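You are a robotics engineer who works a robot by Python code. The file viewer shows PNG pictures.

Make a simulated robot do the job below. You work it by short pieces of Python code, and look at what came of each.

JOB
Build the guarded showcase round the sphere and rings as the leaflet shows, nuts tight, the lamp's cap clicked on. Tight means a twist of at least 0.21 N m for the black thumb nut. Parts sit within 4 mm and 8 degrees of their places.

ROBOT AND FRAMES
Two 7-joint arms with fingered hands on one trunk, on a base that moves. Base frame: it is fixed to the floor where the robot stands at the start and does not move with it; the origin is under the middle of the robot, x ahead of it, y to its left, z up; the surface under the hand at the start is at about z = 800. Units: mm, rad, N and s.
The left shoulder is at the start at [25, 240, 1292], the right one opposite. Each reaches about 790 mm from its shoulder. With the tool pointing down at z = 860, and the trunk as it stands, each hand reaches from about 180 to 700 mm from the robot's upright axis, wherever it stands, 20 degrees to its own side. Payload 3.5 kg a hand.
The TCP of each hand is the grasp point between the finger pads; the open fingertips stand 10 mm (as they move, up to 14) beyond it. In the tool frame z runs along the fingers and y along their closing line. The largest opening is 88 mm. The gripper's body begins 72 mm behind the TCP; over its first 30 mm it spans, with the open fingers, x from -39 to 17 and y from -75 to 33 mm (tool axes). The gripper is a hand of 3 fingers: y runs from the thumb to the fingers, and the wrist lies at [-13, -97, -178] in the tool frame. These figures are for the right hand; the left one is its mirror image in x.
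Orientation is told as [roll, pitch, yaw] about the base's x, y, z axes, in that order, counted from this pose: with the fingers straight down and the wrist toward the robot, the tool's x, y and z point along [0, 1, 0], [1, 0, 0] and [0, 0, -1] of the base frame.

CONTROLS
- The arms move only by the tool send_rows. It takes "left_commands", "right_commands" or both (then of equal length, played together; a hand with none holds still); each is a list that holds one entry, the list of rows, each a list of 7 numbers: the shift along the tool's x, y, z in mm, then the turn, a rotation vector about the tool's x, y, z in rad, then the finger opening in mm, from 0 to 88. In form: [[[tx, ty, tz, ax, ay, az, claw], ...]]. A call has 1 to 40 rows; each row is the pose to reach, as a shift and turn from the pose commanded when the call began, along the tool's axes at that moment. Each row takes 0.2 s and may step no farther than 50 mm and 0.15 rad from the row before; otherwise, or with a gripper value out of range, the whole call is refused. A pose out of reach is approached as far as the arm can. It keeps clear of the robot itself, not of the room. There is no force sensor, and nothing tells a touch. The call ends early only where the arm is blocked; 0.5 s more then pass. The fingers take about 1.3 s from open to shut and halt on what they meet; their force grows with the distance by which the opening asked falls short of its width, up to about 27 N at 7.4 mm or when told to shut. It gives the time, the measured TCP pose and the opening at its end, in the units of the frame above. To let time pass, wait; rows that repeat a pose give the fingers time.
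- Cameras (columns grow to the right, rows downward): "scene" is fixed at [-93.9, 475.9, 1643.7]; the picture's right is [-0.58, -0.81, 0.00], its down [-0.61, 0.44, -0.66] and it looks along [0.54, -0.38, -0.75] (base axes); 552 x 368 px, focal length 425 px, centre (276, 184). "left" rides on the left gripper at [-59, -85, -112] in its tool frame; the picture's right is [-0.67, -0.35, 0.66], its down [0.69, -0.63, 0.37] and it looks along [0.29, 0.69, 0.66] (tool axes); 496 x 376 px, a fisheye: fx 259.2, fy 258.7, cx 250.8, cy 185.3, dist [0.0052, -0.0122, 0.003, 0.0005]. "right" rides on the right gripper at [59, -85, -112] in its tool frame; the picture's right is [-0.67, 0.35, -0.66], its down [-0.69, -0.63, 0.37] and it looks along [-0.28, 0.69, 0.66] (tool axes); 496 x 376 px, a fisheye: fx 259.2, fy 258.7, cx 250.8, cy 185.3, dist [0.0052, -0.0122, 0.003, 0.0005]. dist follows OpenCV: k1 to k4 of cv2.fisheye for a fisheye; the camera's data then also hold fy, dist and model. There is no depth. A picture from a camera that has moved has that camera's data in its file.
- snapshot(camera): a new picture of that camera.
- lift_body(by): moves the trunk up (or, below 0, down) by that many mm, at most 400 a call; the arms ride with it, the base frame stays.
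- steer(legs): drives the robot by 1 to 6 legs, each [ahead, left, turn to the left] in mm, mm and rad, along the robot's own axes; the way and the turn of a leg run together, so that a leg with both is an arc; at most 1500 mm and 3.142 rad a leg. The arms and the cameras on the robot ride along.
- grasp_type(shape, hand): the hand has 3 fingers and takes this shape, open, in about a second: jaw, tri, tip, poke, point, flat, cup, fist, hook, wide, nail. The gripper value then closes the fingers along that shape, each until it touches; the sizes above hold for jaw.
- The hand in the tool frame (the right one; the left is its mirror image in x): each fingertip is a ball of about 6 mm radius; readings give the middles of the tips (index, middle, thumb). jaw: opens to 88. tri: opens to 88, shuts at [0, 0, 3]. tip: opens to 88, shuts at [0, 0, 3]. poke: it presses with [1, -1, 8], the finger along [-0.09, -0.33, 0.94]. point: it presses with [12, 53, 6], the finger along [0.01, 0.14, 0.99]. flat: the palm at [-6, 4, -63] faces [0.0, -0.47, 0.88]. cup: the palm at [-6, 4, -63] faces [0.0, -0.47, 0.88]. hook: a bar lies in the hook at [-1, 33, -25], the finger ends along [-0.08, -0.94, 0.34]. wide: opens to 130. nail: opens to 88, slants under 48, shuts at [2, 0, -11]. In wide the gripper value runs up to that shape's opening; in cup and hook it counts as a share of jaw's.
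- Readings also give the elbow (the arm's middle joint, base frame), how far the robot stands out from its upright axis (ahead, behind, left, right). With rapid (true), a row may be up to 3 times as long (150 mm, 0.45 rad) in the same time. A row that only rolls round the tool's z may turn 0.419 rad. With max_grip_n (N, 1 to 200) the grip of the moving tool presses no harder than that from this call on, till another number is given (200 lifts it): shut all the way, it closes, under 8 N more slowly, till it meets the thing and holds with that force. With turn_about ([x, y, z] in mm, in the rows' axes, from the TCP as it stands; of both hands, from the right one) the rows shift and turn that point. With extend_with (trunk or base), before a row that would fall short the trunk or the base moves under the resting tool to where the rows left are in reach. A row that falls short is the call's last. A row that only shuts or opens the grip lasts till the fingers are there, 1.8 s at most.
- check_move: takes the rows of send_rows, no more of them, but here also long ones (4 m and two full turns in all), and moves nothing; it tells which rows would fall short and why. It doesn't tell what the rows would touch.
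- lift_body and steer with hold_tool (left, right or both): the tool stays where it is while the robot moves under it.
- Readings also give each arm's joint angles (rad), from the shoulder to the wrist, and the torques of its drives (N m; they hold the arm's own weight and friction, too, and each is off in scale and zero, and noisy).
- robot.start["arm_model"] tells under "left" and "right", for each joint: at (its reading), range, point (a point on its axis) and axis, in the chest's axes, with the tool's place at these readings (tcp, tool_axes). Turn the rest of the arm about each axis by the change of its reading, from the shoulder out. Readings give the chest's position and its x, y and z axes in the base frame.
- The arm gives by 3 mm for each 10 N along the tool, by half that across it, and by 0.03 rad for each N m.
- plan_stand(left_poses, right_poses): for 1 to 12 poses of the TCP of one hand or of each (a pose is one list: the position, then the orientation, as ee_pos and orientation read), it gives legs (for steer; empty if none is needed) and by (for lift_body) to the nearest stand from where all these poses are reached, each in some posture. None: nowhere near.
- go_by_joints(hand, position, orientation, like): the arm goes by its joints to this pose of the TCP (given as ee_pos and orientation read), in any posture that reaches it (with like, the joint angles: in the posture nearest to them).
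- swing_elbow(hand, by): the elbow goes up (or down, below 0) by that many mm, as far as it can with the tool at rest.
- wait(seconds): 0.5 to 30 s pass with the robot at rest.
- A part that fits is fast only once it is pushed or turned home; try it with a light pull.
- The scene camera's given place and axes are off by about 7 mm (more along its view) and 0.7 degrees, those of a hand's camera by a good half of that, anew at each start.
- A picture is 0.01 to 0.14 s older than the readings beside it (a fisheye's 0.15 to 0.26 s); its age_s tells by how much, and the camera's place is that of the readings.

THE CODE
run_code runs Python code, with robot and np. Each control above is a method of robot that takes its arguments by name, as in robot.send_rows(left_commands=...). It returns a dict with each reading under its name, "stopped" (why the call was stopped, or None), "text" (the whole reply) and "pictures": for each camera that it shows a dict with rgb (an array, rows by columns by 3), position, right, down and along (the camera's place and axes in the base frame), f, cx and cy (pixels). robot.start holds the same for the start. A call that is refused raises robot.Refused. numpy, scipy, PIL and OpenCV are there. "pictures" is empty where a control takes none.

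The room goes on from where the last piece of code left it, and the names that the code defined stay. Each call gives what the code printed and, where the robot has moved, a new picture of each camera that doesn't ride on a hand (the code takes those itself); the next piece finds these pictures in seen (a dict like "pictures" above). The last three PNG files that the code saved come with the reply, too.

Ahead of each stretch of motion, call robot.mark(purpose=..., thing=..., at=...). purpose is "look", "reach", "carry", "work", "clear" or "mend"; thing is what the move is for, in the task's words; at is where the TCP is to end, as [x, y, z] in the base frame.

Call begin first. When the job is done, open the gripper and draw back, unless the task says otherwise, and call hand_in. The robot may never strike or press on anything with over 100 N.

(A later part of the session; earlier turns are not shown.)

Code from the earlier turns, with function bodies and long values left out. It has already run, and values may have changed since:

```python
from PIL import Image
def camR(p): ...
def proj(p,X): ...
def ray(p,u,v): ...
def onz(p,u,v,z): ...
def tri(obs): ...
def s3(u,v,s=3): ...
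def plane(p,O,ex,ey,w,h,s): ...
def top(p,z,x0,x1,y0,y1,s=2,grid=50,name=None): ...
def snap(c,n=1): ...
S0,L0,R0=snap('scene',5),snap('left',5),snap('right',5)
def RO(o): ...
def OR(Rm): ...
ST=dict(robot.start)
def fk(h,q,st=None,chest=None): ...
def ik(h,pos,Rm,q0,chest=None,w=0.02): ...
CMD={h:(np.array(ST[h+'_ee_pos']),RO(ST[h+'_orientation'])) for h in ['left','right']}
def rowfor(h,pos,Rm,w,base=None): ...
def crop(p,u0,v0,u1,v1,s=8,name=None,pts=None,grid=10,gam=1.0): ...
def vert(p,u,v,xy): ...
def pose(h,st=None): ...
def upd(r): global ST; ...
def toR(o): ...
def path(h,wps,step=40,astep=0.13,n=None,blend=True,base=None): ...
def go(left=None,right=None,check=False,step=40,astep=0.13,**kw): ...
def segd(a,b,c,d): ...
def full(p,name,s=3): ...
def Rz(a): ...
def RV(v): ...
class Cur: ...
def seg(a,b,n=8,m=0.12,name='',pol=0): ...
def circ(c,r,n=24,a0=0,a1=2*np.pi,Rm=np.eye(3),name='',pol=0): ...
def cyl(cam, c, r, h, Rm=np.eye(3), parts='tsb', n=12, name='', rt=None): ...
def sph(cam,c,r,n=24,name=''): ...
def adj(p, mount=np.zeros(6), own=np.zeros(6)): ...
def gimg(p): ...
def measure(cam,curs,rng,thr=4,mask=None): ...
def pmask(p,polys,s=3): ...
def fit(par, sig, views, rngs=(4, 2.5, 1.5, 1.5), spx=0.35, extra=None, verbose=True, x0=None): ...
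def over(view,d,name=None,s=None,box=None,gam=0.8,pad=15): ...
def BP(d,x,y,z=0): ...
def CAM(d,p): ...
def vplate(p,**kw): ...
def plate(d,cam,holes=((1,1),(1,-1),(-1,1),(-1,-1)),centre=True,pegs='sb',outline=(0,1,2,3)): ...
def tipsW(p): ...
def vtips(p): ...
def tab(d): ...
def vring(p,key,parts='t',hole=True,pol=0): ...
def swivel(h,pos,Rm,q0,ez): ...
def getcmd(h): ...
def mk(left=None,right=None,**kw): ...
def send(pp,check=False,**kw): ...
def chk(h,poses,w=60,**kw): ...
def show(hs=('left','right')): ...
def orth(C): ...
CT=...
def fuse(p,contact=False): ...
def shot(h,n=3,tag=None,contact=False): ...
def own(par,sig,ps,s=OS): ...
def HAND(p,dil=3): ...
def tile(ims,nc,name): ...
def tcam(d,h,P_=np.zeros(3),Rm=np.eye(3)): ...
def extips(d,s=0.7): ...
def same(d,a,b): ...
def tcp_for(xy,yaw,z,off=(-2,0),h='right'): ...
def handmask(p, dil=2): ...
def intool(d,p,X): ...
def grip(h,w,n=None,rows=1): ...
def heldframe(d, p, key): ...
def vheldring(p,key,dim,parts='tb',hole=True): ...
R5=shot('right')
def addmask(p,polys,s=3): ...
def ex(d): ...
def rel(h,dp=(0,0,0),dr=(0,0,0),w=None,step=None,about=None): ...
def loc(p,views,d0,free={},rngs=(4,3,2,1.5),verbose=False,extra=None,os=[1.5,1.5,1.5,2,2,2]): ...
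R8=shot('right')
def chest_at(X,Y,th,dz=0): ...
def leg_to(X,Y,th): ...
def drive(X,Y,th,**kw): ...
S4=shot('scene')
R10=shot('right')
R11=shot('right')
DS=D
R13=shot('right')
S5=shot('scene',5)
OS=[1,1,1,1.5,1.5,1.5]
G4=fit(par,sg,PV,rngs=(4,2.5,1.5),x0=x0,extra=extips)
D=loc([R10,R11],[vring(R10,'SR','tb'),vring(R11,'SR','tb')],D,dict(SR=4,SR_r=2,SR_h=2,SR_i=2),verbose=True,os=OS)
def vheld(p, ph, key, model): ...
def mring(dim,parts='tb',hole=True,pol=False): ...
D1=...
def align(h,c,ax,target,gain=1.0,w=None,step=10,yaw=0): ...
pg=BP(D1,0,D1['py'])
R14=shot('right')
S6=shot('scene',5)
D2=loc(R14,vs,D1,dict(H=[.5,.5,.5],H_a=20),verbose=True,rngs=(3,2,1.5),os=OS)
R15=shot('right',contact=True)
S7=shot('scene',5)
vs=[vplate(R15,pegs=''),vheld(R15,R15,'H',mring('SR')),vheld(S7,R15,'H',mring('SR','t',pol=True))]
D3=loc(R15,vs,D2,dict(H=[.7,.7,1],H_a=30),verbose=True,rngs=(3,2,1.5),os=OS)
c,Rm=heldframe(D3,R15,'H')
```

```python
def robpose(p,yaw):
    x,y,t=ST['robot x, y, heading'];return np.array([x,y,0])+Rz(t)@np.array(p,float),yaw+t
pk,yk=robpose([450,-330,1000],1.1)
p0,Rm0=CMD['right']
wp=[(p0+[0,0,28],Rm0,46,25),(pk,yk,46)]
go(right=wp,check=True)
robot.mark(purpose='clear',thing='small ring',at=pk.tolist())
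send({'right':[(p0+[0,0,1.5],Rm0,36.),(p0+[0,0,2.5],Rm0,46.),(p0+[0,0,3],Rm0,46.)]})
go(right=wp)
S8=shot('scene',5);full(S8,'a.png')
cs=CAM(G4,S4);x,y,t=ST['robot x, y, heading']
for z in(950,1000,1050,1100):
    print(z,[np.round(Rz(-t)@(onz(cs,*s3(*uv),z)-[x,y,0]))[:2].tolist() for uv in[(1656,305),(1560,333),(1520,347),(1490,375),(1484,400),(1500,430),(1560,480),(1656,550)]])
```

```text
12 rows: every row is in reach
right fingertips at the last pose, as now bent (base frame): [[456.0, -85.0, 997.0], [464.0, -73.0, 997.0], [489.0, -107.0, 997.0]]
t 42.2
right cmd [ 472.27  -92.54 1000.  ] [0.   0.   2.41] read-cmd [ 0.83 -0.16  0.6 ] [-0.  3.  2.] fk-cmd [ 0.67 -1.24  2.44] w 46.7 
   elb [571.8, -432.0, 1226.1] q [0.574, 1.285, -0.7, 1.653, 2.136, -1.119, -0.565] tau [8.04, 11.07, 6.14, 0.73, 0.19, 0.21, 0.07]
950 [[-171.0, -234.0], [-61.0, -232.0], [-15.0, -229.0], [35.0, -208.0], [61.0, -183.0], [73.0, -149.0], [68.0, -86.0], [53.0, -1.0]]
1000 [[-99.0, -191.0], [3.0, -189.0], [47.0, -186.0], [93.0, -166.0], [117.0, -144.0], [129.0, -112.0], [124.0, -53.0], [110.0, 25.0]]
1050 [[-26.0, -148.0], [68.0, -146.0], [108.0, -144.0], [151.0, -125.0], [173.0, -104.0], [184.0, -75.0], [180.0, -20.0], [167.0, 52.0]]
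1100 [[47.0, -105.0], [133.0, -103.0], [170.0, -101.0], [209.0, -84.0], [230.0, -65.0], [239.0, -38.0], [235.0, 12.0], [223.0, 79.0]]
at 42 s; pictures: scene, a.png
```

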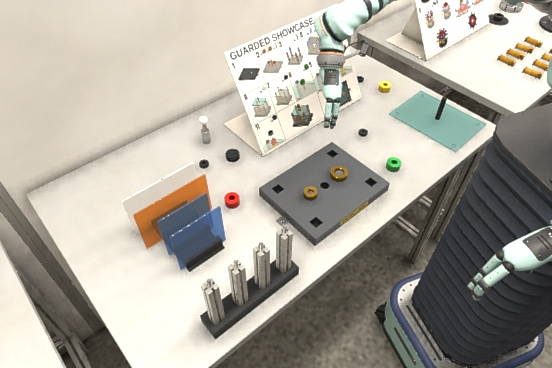

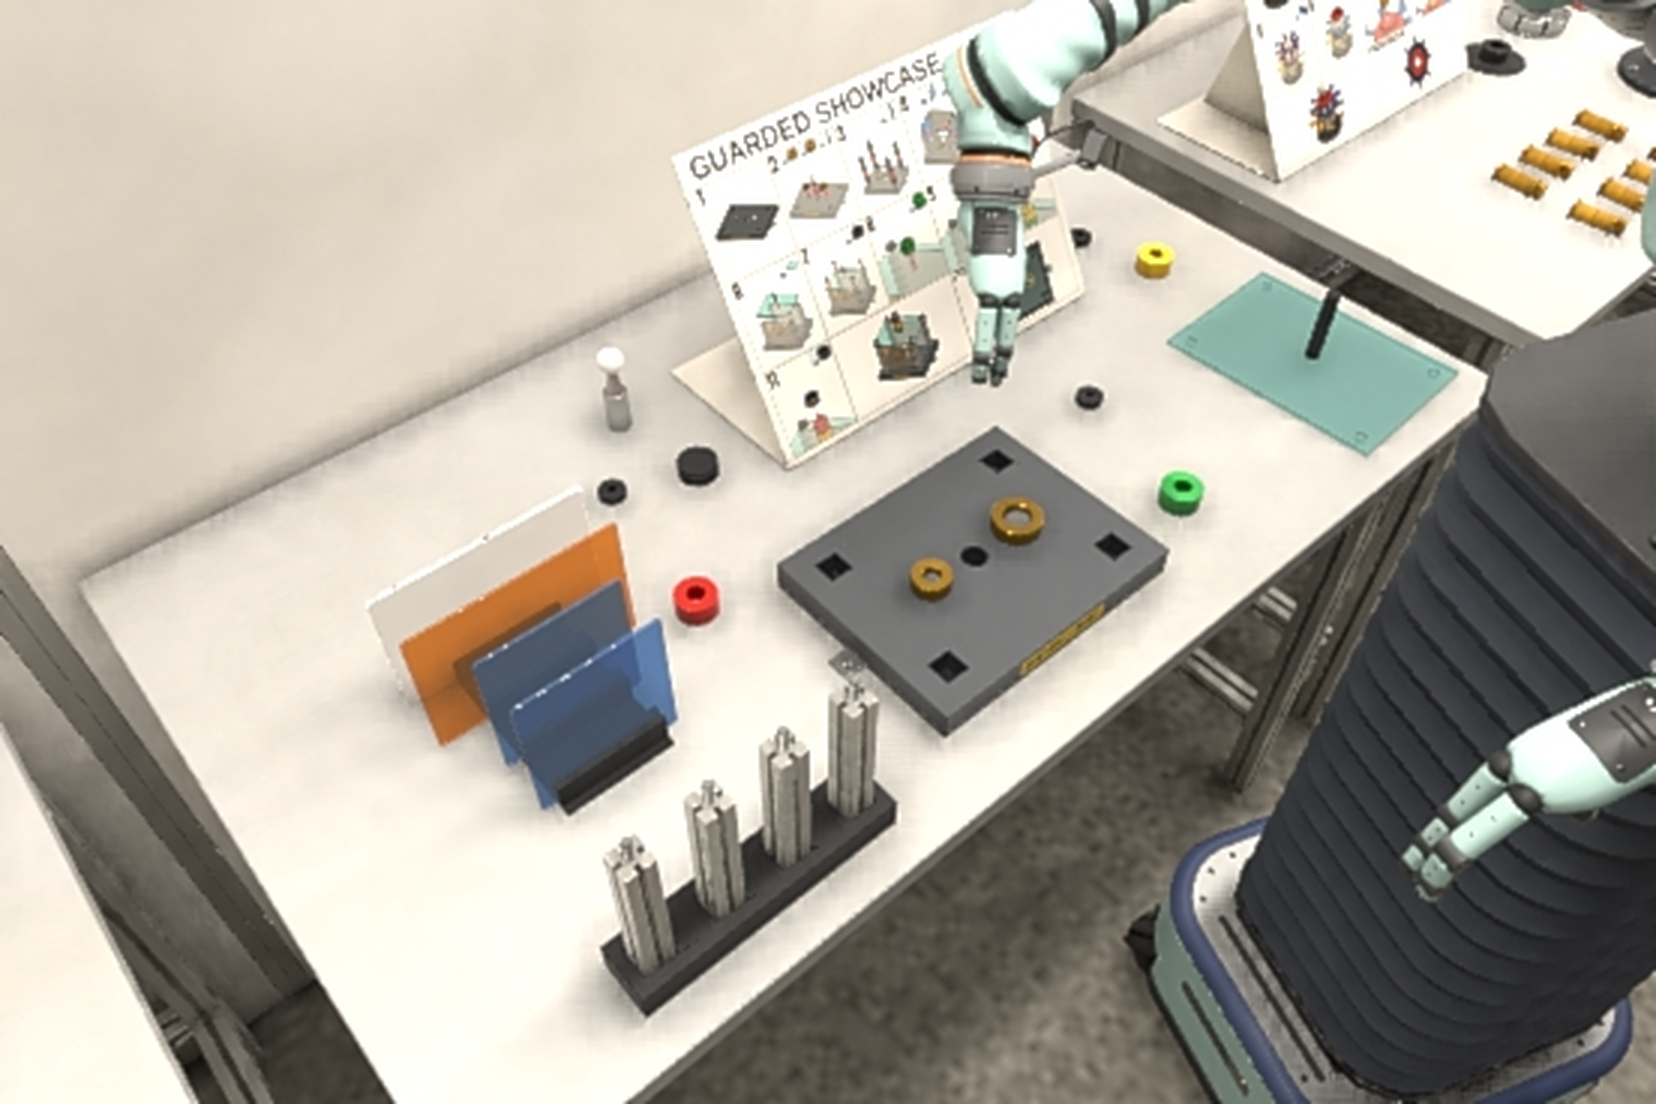

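```python
robot.mark(purpose='reach',thing='sphere',at=[768,108,848])
drive(8,-50,-0.85)
show();L4=shot('left');handmask(L4);S9=shot('scene');full(S9,'a.png');full(L4,'b.png')
print(tri([(CAM(G4,S0),*s3(611,360)),(CAM(G4,L0),*s3(867,290)),(CAM(G4,R0),*s3(414,108)),(CAM(G4,R5),*s3(1058,258))]))
```

```text
leg [ 74.36 477.21  -2.16] stopped None |  [9.2, -43.2, -0.835] [487.0, 248.0, 303.0, 578.0] [-9.5, -27.6, 1290.4]
left cmd [ 436.24 -223.59 1085.68] [  -0.     1.7 -834.5] mrad; minus reading [ 0.24  1.11  1.78 -0.17  1.21 -0.47] rms 0.19
right cmd [  62.38 -594.84 1000.17] [  0.2  -1.9 267.4] mrad; minus reading [ 1.08 -0.14 -0.03  1.09  0.44  0.4 ] rms 0.18
t 47.6
left cmd [ 436.24 -223.59 1085.68] [-0.    0.   -0.83] read-cmd [-0.24 -1.11 -1.78] [ 0. -1.  0.] fk-cmd [-2.76  0.24  0.81] w 87.7 
   elb [302.7, -4.1, 1025.3] q [0.435, 0.061, -0.007, 2.262, 1.154, -2.704, 1.29] tau [13.37, 0.95, 0.24, 2.89, 0.13, 0.18, -0.29]
right cmd [  62.38 -594.84 1000.17] [ 0.   -0.    0.27] read-cmd [-1.08  0.14  0.03] [-1. -0. -0.] fk-cmd [-3.09  0.89  2.4 ] w 46.7 
   elb [-277.6, -490.8, 1228.5] q [0.572, 1.286, -0.698, 1.653, 2.138, -1.117, -0.567] tau [8.46, 9.79, 5.64, 0.68, 0.19, 0.18, 0.08]
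(array([771.19, 106.65, 882.95]), [array([-0.,  0.]), array([-0.1,  0.3]), array([-0. ,  0.3]), array([ 0.4, -0.1])])
at 48 s; pictures: scene, a.png, b.png
```

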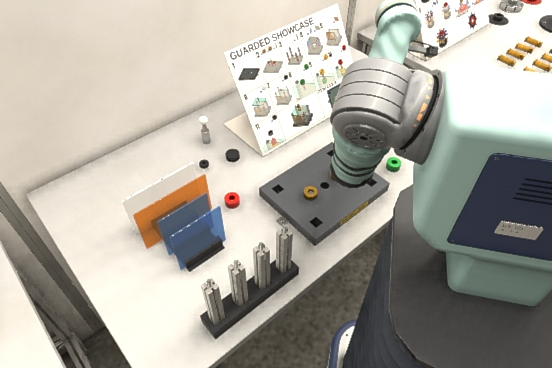

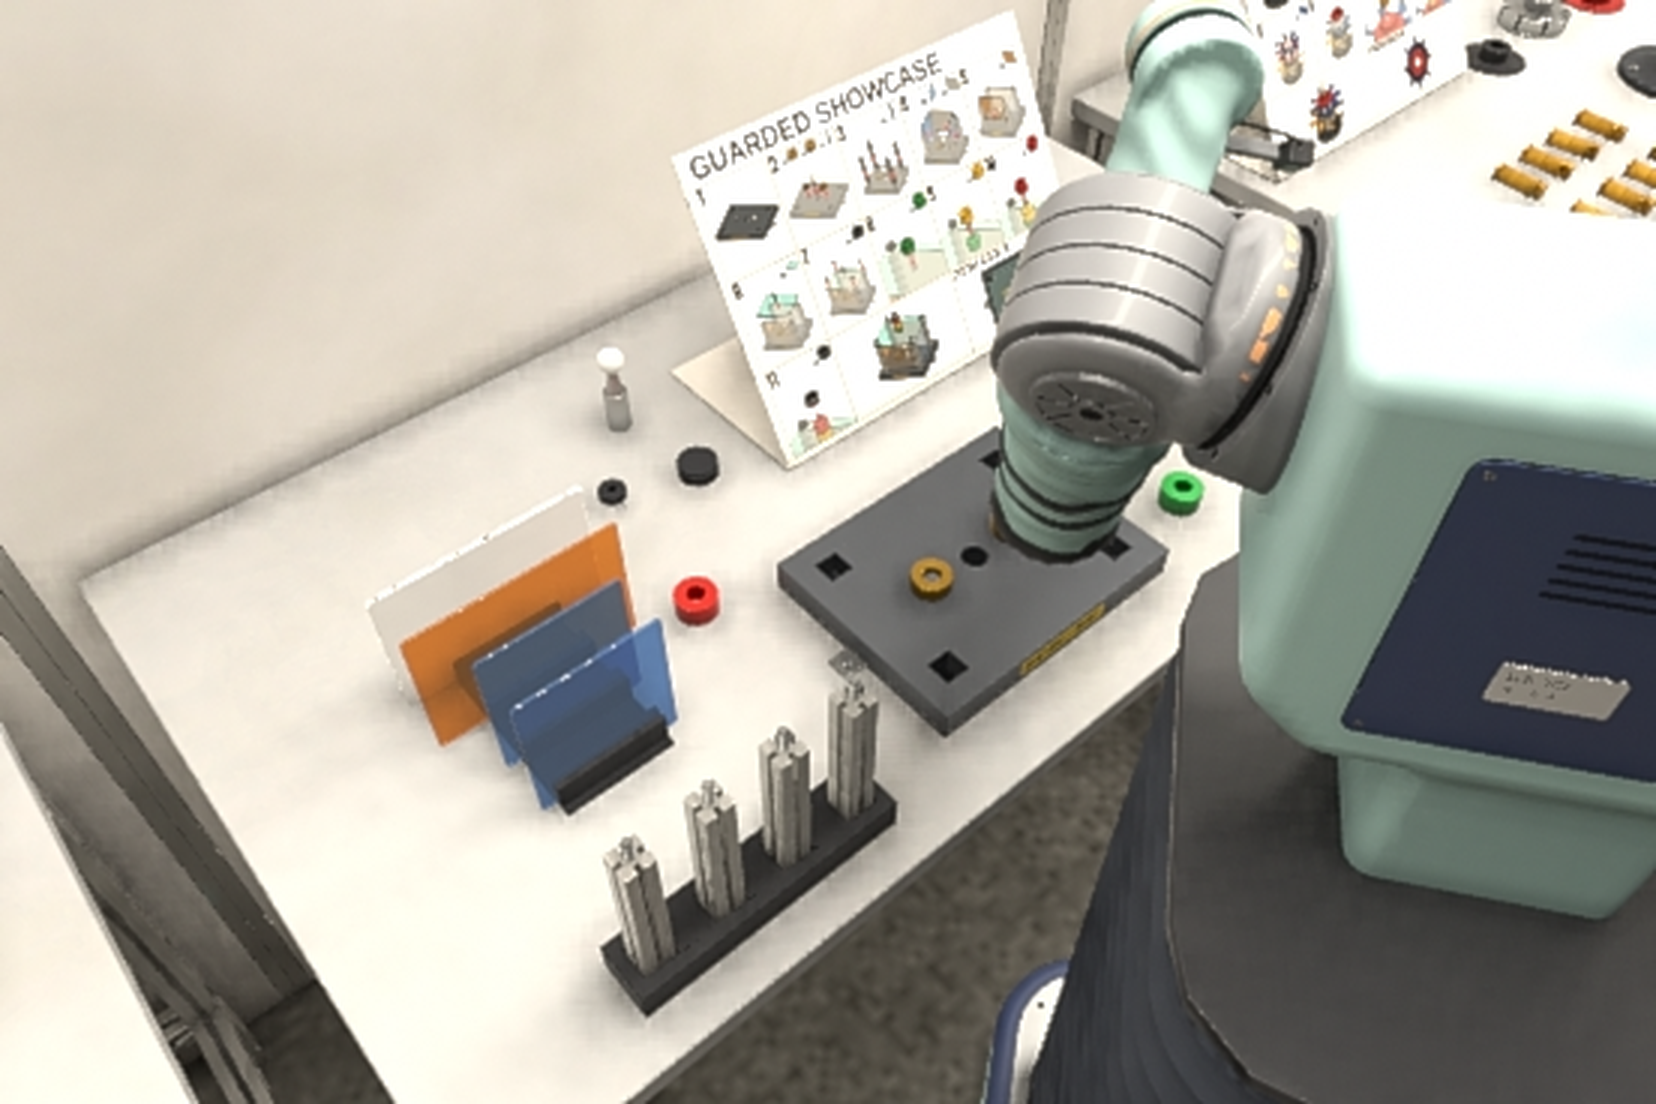

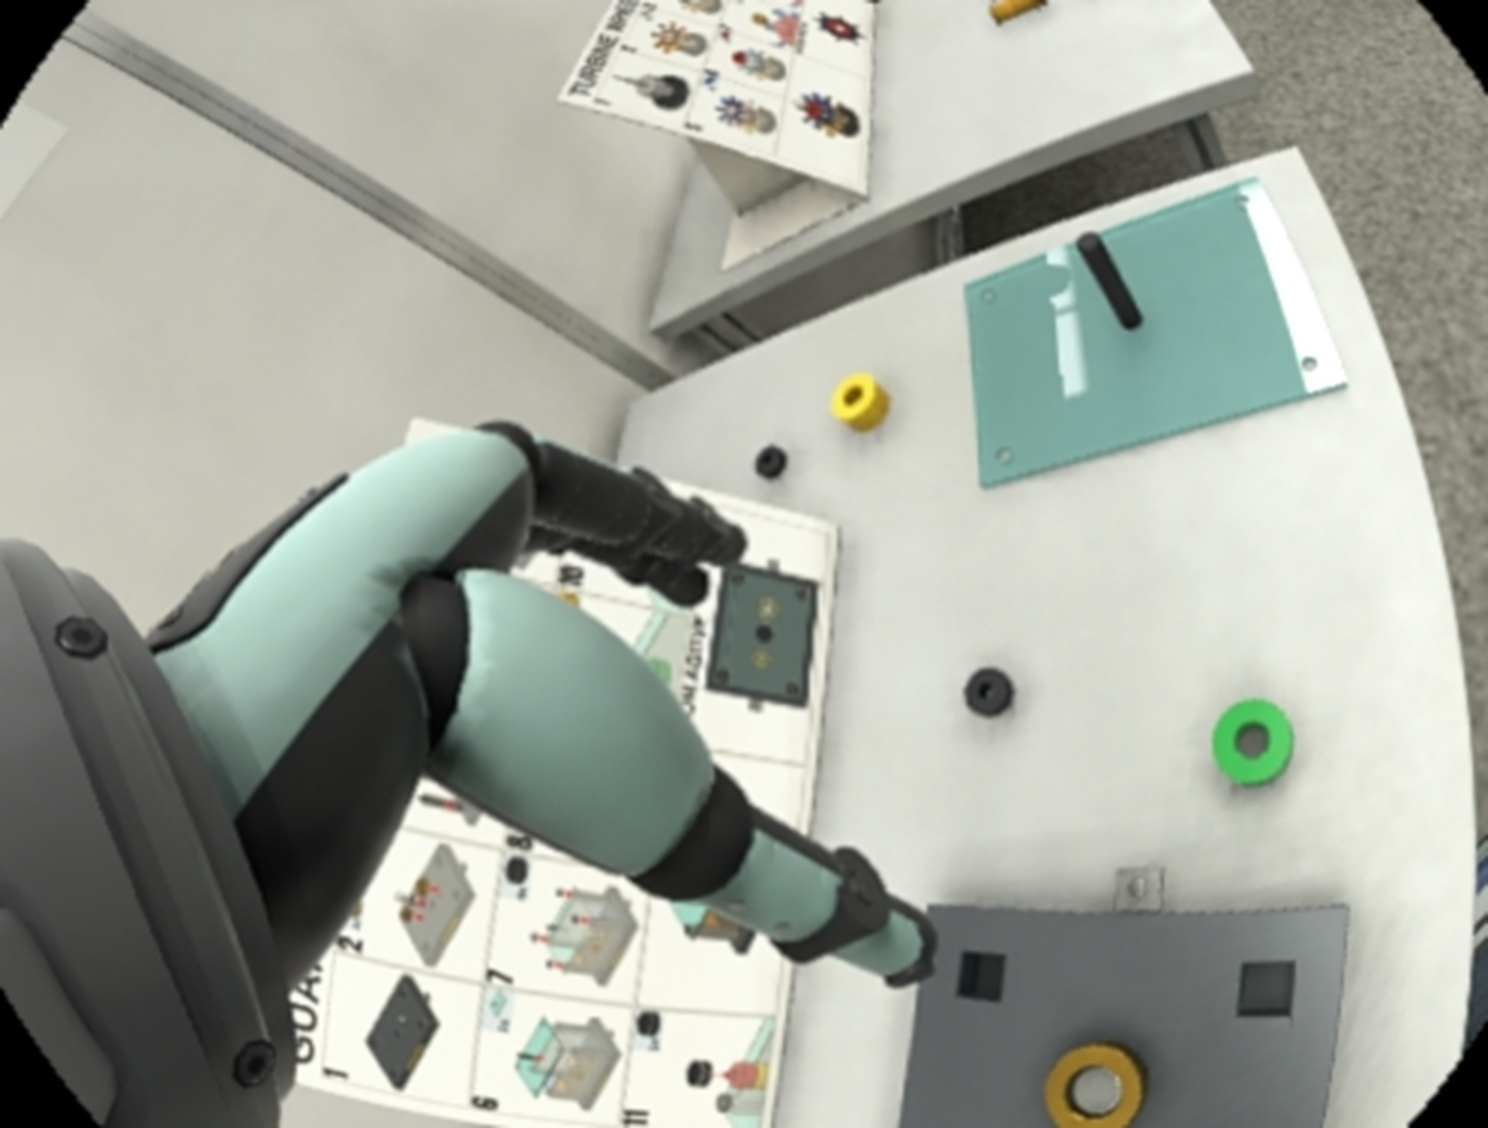

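```python
wp=[([570,-20,1030],-.6,60),([680,98,965],-.4,50),([762,107,920],-.3,46)]
go(left=wp+[([771,107,846],-.3)],check=True)
go(left=wp,step=45)
L5=shot('left');handmask(L5);full(L5,'a.png')
```

```text
16 rows: every row is in reach
left fingertips at the last pose, as now bent (base frame): [[816.0, 88.0, 844.0], [821.0, 101.0, 843.0], [723.0, 122.0, 845.0]]
t 50.7
left cmd [762. 107. 920.] [ 0.   0.  -0.3] read-cmd [ 2.6  2.5 -3.9] [-0.  5.  1.] fk-cmd [-1.52  3.4  -0.65] w 46.0 
   elb [387.3, 179.8, 1067.4] q [0.202, 0.642, 0.674, 1.218, 0.864, -1.346, 0.199] tau [10.88, 9.28, 1.6, 4.83, 0.26, 0.34, -0.28]
at 51 s; pictures: scene, a.png
```

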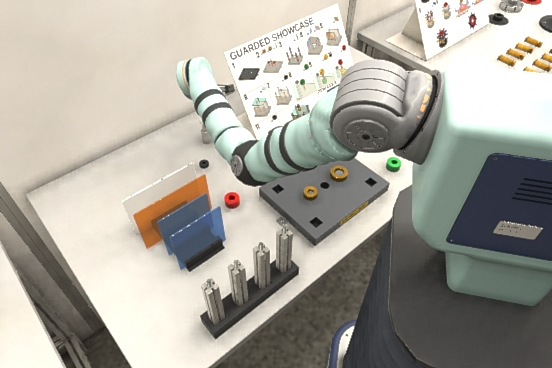

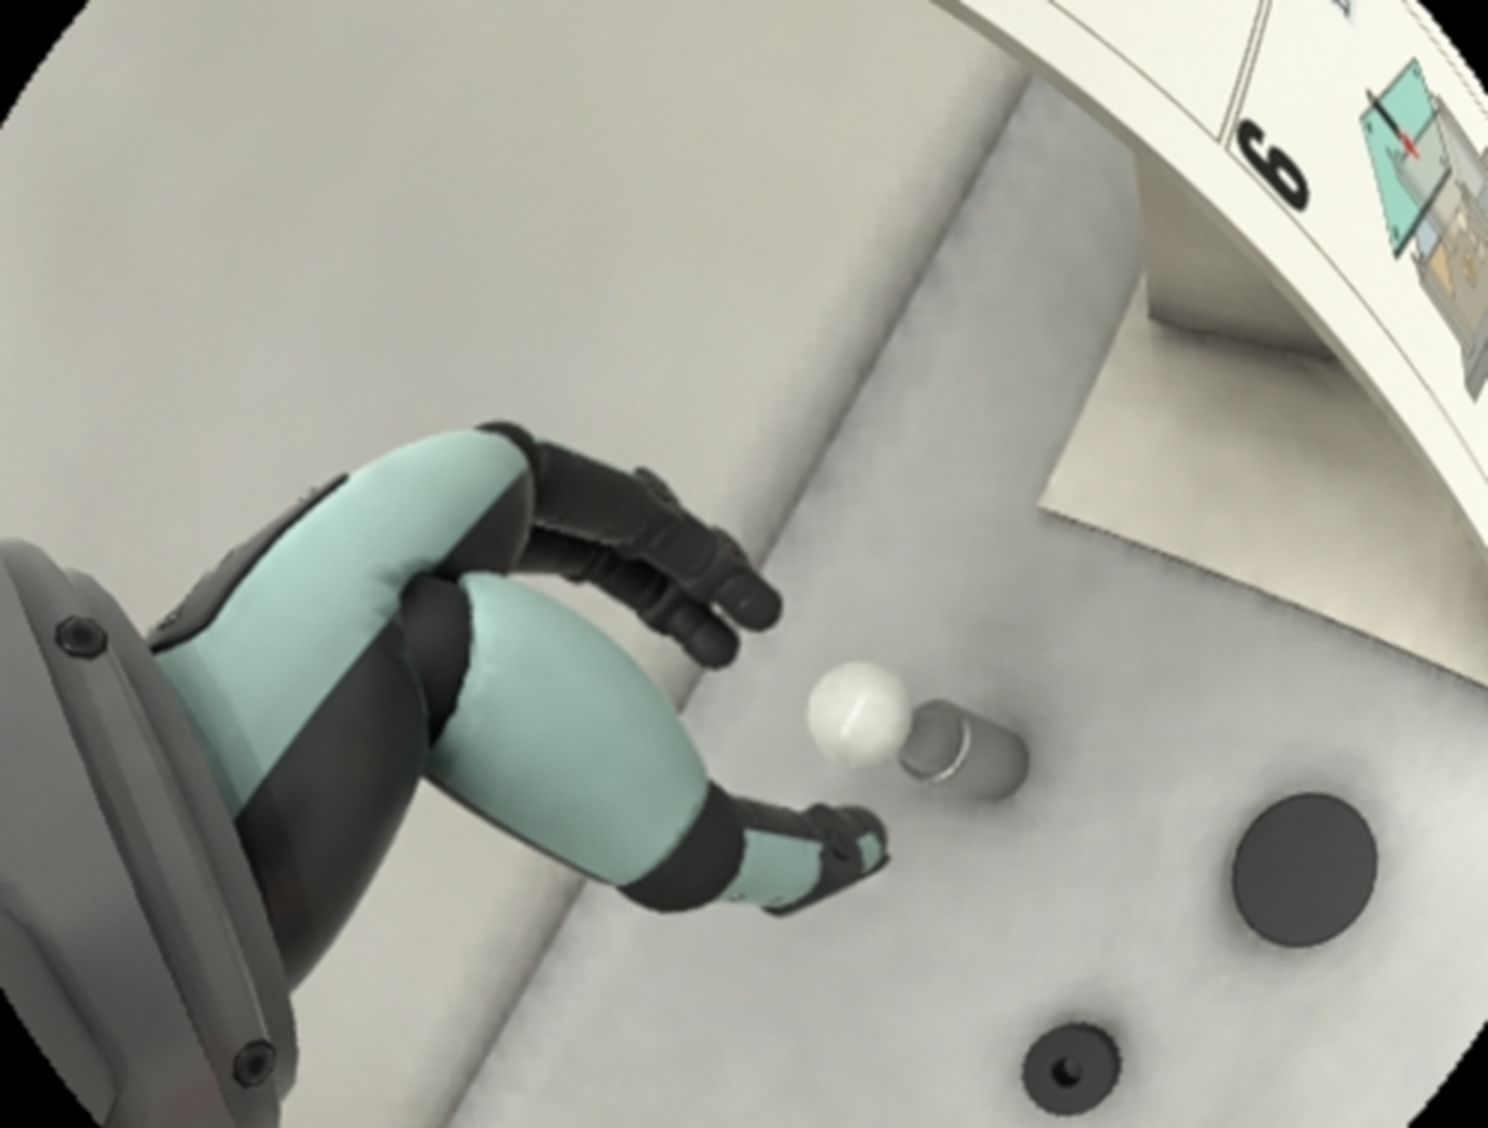

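```python
def msphere(parts='sb',ball=True):
    def m(d,cam,c,Rm):
        o=cyl(cam,c,d['SP_r'],d['SP_h'],Rm,parts=parts,n=12)
        if ball:
            b=sph(cam,c+Rm[:,2]*d['SP_z'],d['SP_b'],24);o.append(b)
        return o
    return m
def vtab(p,key,model):
    def v(d):
        cam=CAM(d,p);return cam,model(d,cam,np.r_[d[key],tab(d)],Rz(d.get(key+'_yaw',0)))
    return v
D=dict(G4);D.update(SP=np.array([771.2,106.7]),SP_r=11.,SP_h=45.,SP_z=83.,SP_b=12.,
  CP=onz(CAM(G4,L5),*s3(1305,870),816)[:2],CP_r=20.,CP_h=16.,N1=onz(CAM(G4,L5),*s3(1067,1070),811)[:2],N1_r=13.9,N1_h=11.,N1_i=4.7)
VS=[vtab(p,'SP',msphere()) for p in(L5,R5,R8,S8,L0)]
VC=[vtab(L5,'CP',mring('CP','t',False))]+[vtab(p,'CP',mring('CP','fsb',False)) for p in(R5,R8,S8)]
VN=[vtab(L5,'N1',mring('N1','t',False))]+[vtab(p,'N1',mring('N1','fsb',False)) for p in(R5,R8,S8)]
D5=loc([L5],VS+VC+VN,D,dict(SP=3,SP_r=2,SP_h=5,SP_z=4,SP_b=2,CP=4,CP_r=2,CP_h=4,N1=4,N1_r=1,N1_h=2),verbose=True,os=[2,2,2,2,2,2])
tile([over(v,D5,s=8,pad=12) for v in VS[:4]]+[over(v,D5,s=8,pad=12) for v in(VC[0],VC[2])],3,'a.png')
print(L5['P']-CMD['left'][0],L5['raw'][0]-(CMD['left'][0]+CMD['left'][1]@CT['left'][0]))
```

```text
n/med px [(34, 0.11), (45, 0.27), (35, 0.12), (47, 0.23), (45, 0.4), (28, 0.13), (42, 0.15), (42, 0.15), (42, 0.25), (26, 0.17), (36, 0.32), (42, 0.2), (42, 0.2)]
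  SP [772.71 107.24] ± [0.19 0.1 ]
  SP_r 11.68 ± 0.1
  SP_h 44.98 ± 5.0
  SP_z 81.5 ± 0.18
  SP_b 12.06 ± 0.08
  CP [672.   79.1] ± [0.15 0.1 ]
  CP_r 19.81 ± 0.06
  CP_h 15.61 ± 0.2
  N1 [689.04 161.75] ± [0.17 0.13]
  N1_r 13.37 ± 0.07
  N1_h 11.43 ± 0.22
  o32 [-1.29  1.49  0.65  0.39  0.41 -0.16] ± [0.44 0.33 0.32 1.46 1.83 1.29]
[ 0.88  1.83 -1.53] [0.84 2.95 0.  ]
at 51 s; pictures: none, as the robot has not moved
```

```python
def tile(ims,nc,name,mx=1600):
    w=max(i.width for i in ims);h=max(i.height for i in ims);o=Image.new('RGB',(w*nc,h*(-(-len(ims)//nc))))
    for k,i in enumerate(ims):o.paste(i,(k%nc*w,k//nc*h))
    f=min(1,mx/o.width,1200/o.height)
    if f<1:o=o.resize((int(o.width*f),int(o.height*f)),Image.LANCZOS)
    o.save(name)
tile([over(v,D5,s=8,pad=12) for v in VS[:4]]+[over(v,D5,s=8,pad=12) for v in(VC[0],VC[2])],3,'a.png')
```

```text
at 51 s; pictures: a.png
```

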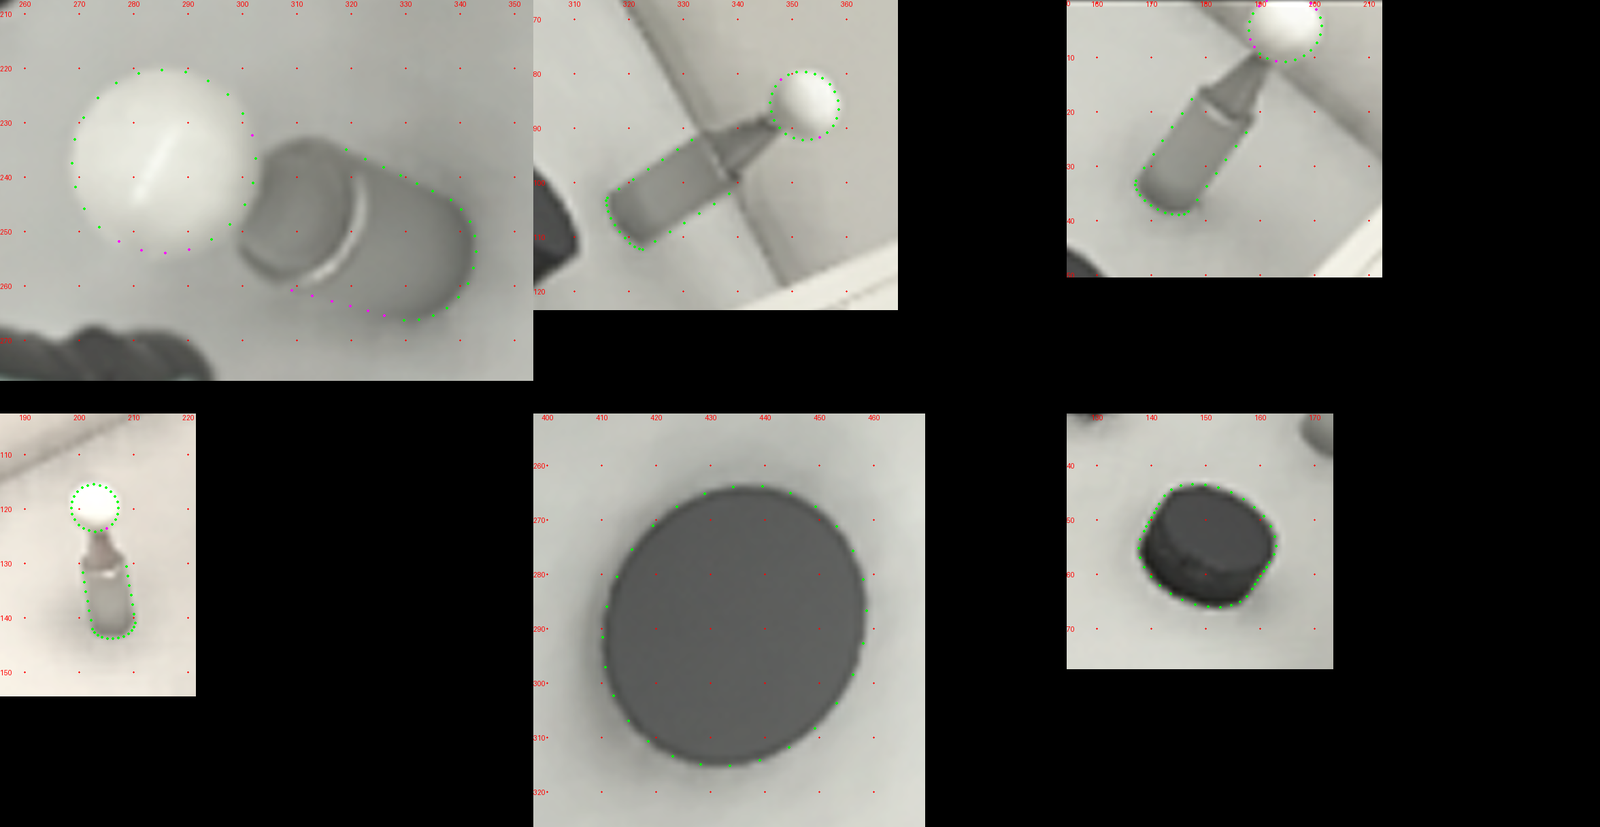

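```python
def actual(d,p):
    o=np.array(d.get('o%d'%p['id'],np.zeros(6)));t,C=CT[p['h']];Rm=RV(o[3:]/1000)@p['Rm'];return p['position']+o[:3]-Rm@t,Rm
def err(d,p): return actual(d,p)[0]-p['cmd'][0]
e=err(D5,L5);print(e)
g=tcp_for(D5['SP'],-.3,841.5,off=(-1.5,0),h='left')-e*[.8,.8,.5]
go(left=[(g+[0,0,62],-.3,46,20),(g,-.3,46,25)])
L6=shot('left');handmask(L6,1)
v=vtab(L6,'SP',msphere())
D6=loc([L6],[v],D5,verbose=True,os=[2,2,1,2,2,2]);print(intool(D6,L6,np.r_[D6['SP'],tab(D6)]),err(D6,L6))
over(v,D6,'a.png',box=(170,140,340,320))
```

```text
[-0.45  3.36 -0.91]
t 52.9
left cmd [772.63 103.12 841.96] [ 0.   0.  -0.3] read-cmd [ 0.27 -0.02 -0.46] [1. 5. 1.] fk-cmd [-2.95  0.84  0.77] w 46.1 
   elb [401.2, 159.0, 1072.9] q [0.271, 0.637, 0.607, 0.89, 0.792, -1.012, -0.009] tau [11.61, 9.29, 1.63, 5.06, 0.36, 0.43, -0.23]
n/med px [(22, 0.2)]
  o33 [ 0.45  0.88 -0.58 -0.39  0.02  0.07] ± [0.56 0.36 0.81 1.85 1.94 1.99]
[ 2.44 -0.44 41.54] [-0.03  1.62 -0.47]
at 53 s; pictures: scene, a.png
```

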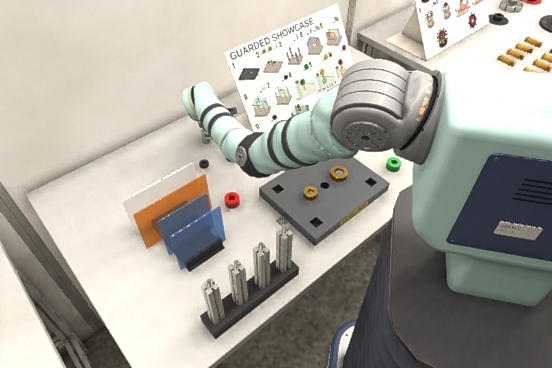

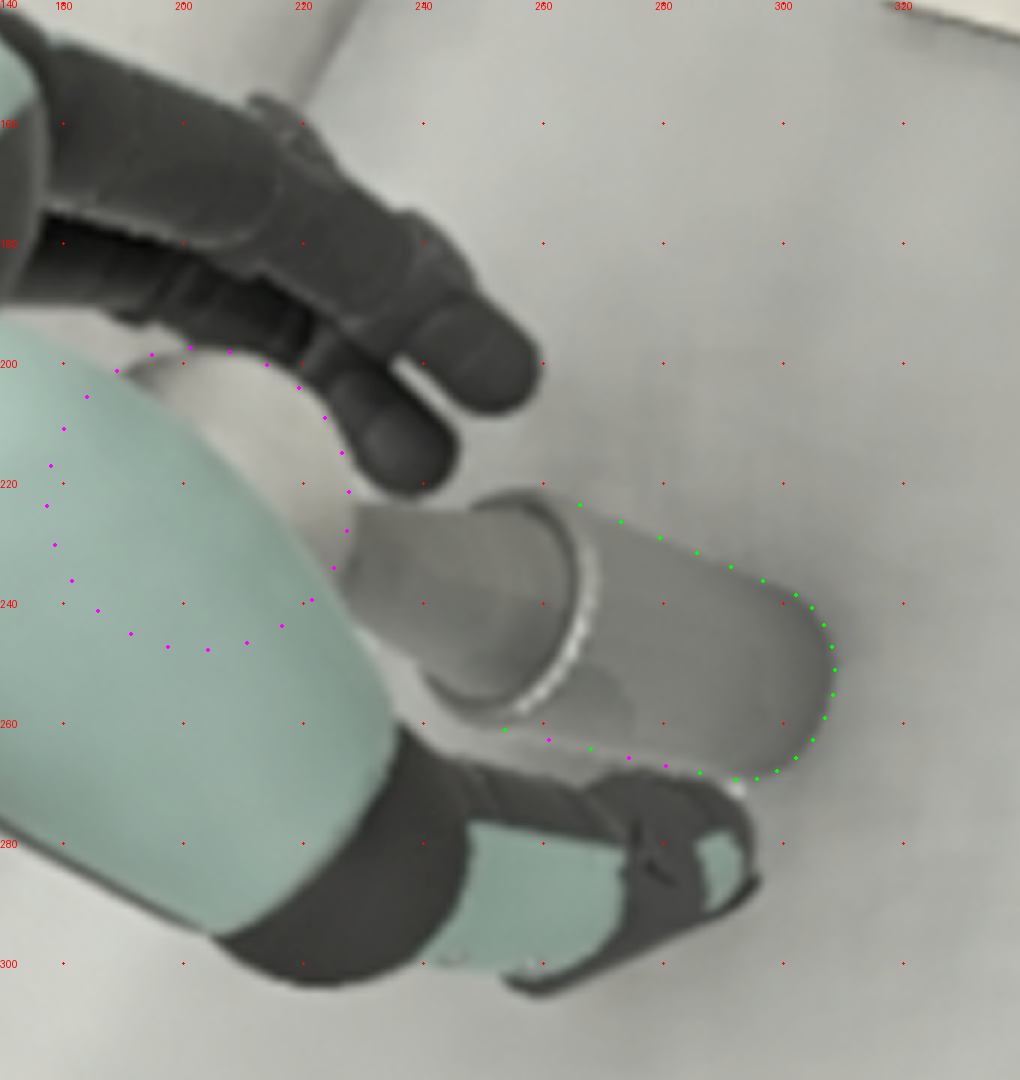

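```python
c=CAM(D6,L6);print('rim',vert(c,253.5,239.8,D6['SP']))
grip('left',0,14)
L7=shot('left',contact=True);handmask(L7,0)
D7=dict(D6);D7.update(H=np.array([2,-1,41.5]),H_a=np.zeros(2))
v=vheld(L7,L7,'H',msphere())
D7=fit(D7,dict(H=[2,2,.7],H_a=60),[v],rngs=(5,3,2,1.5))
over(v,D7,'a.png',box=(170,140,340,320))
```

```text
rim [772.79 107.01 844.02]
grip left 17.8 [[-4.4, 12.0, 3.9], [9.2, 14.3, 2.8], [0.3, -18.7, 2.8]]
n/med px [(18, 0.11)]
  H [ 2.25 -1.34 41.33] ± [0.28 0.36 0.65]
  H_a [ 29.09 -16.74] ± [40.86 25.31]
at 55 s; pictures: scene, a.png
```

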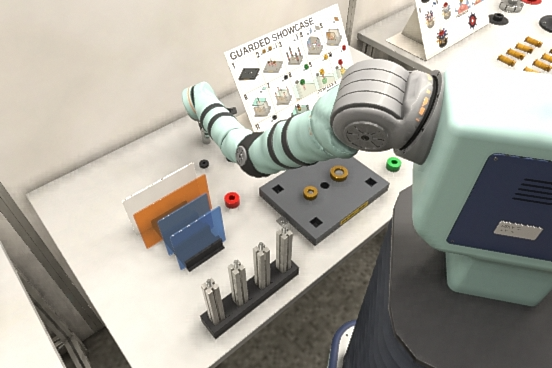

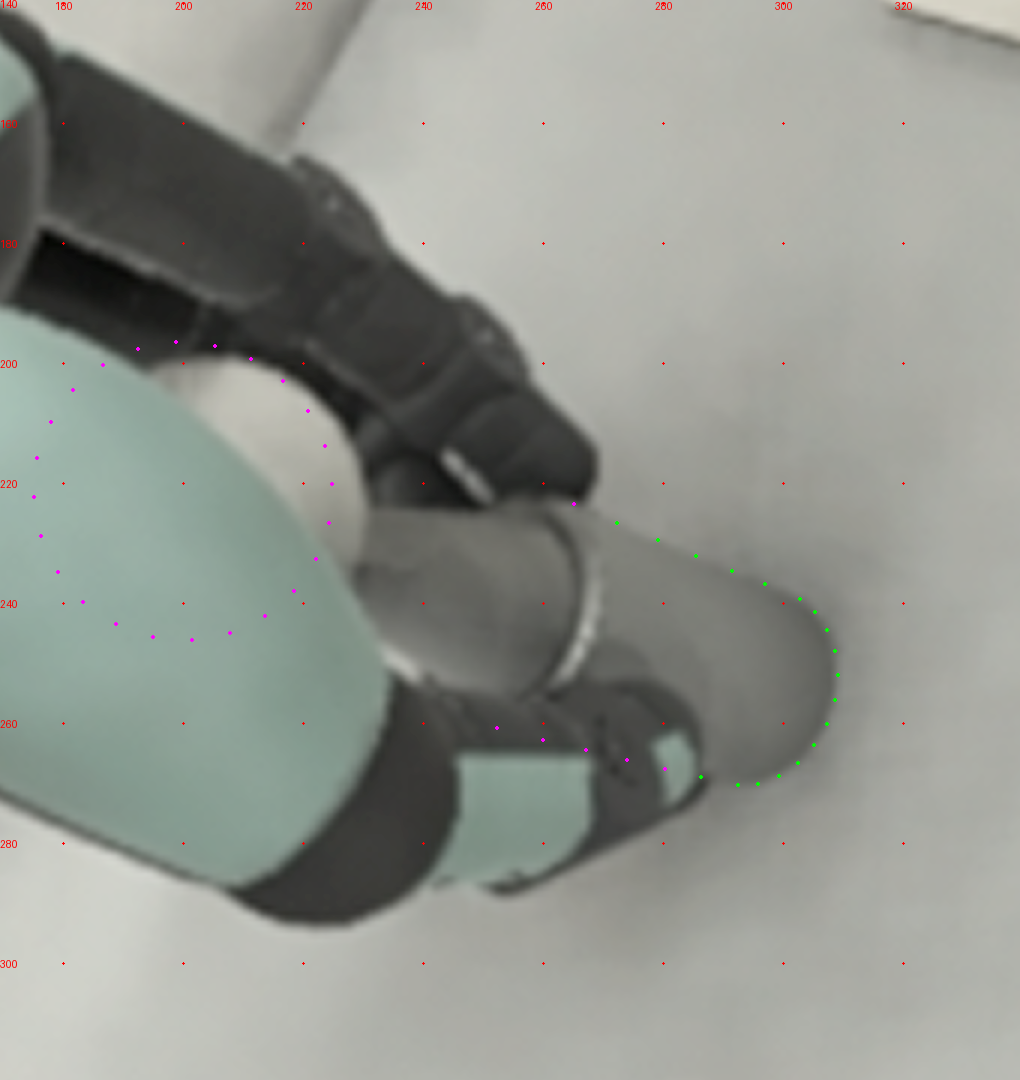

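```python
robot.mark(purpose='carry',thing='sphere',at=[418,-48,851])
p0=CMD['left'][0]
wp=[(p0+[-3,0,35],-.3,0,25),([690,100,905],-.35),([560,30,905],-.4)]
go(left=wp+[([418,-48,890],-.35),([418,-48,850],-.35)],check=True)
go(left=wp)
```

```text
14 rows: every row is in reach
left fingertips at the last pose, as now bent (base frame): [[427.0, -57.0, 846.0], [434.0, -44.0, 847.0], [400.0, -42.0, 847.0]]
!! stopped in row 7 (left hand): the arm was blocked; the commanded pose is now the measured one t: 56.3
left_ee_pos: [680.5, 92.2, 905.7]
left_orientation: [0.007, -0.004, -0.348]
left_width: 15.9
left_shape: jaw
left_fingertips: [[-6.2, 11.9, 2.8], [9.1, 12.3, 4.2], [-1.0, -16.2, 2.2]]
left_joint angles: [-0.003, 0.447, 0.67, 1.625, 0.864, -1.447, 0.302]
left_joint torques: [8.36, 7.86, 2.36, 5.84, 0.3, 0.59, -0.26]
left_elbow: [315.8, 192.7, 1022.4]
right_ee_pos: [63.4, -594.8, 999.6]
right_orientation: [0.001, 0.0, 0.269]
right_width: 46.7
right_shape: jaw
right_fingertips: [[4.5, 29.0,
left cmd [679.91  92.97 904.26] [   4.4   -7.2 -348.7] mrad; minus reading [-0.59  0.77 -1.44 -3.57 -2.1  -0.72] rms 0.23
t 56.3
left cmd [679.91  92.97 904.26] [ 0.   -0.01 -0.35] read-cmd [ 0.59 -0.77  1.44] [4. 2. 1.] fk-cmd [-2.    0.01  2.3 ] w 15.9 
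   elb [315.8, 192.7, 1022.4] q [-0.003, 0.447, 0.67, 1.625, 0.864, -1.447, 0.302] tau [8.36, 7.86, 2.36, 5.84, 0.3, 0.59, -0.26]
at 56 s; pictures: scene
```

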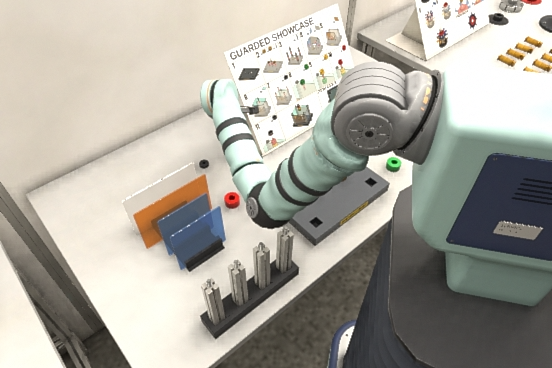

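```python
S10=shot('scene',5);L8=shot('left');handmask(L8,0)
tile([crop(S8,190,200,320,345,6),crop(S10,190,200,320,345,6)],2,'a.png');full(L8,'b.png')
print(ST['text'][:300])
```

```text
t: 56.3
left_ee_pos: [680.5, 92.2, 905.7]
left_orientation: [0.007, -0.004, -0.348]
left_width: 15.9
left_shape: jaw
left_fingertips: [[-6.2, 11.9, 2.8], [9.1, 12.3, 4.2], [-1.0, -16.2, 2.2]]
left_joint angles: [-0.003, 0.447, 0.67, 1.625, 0.864, -1.447, 0.302]
left_joint torques: [8.36, 7.86, 2.36,
at 56 s; pictures: a.png, b.png
```

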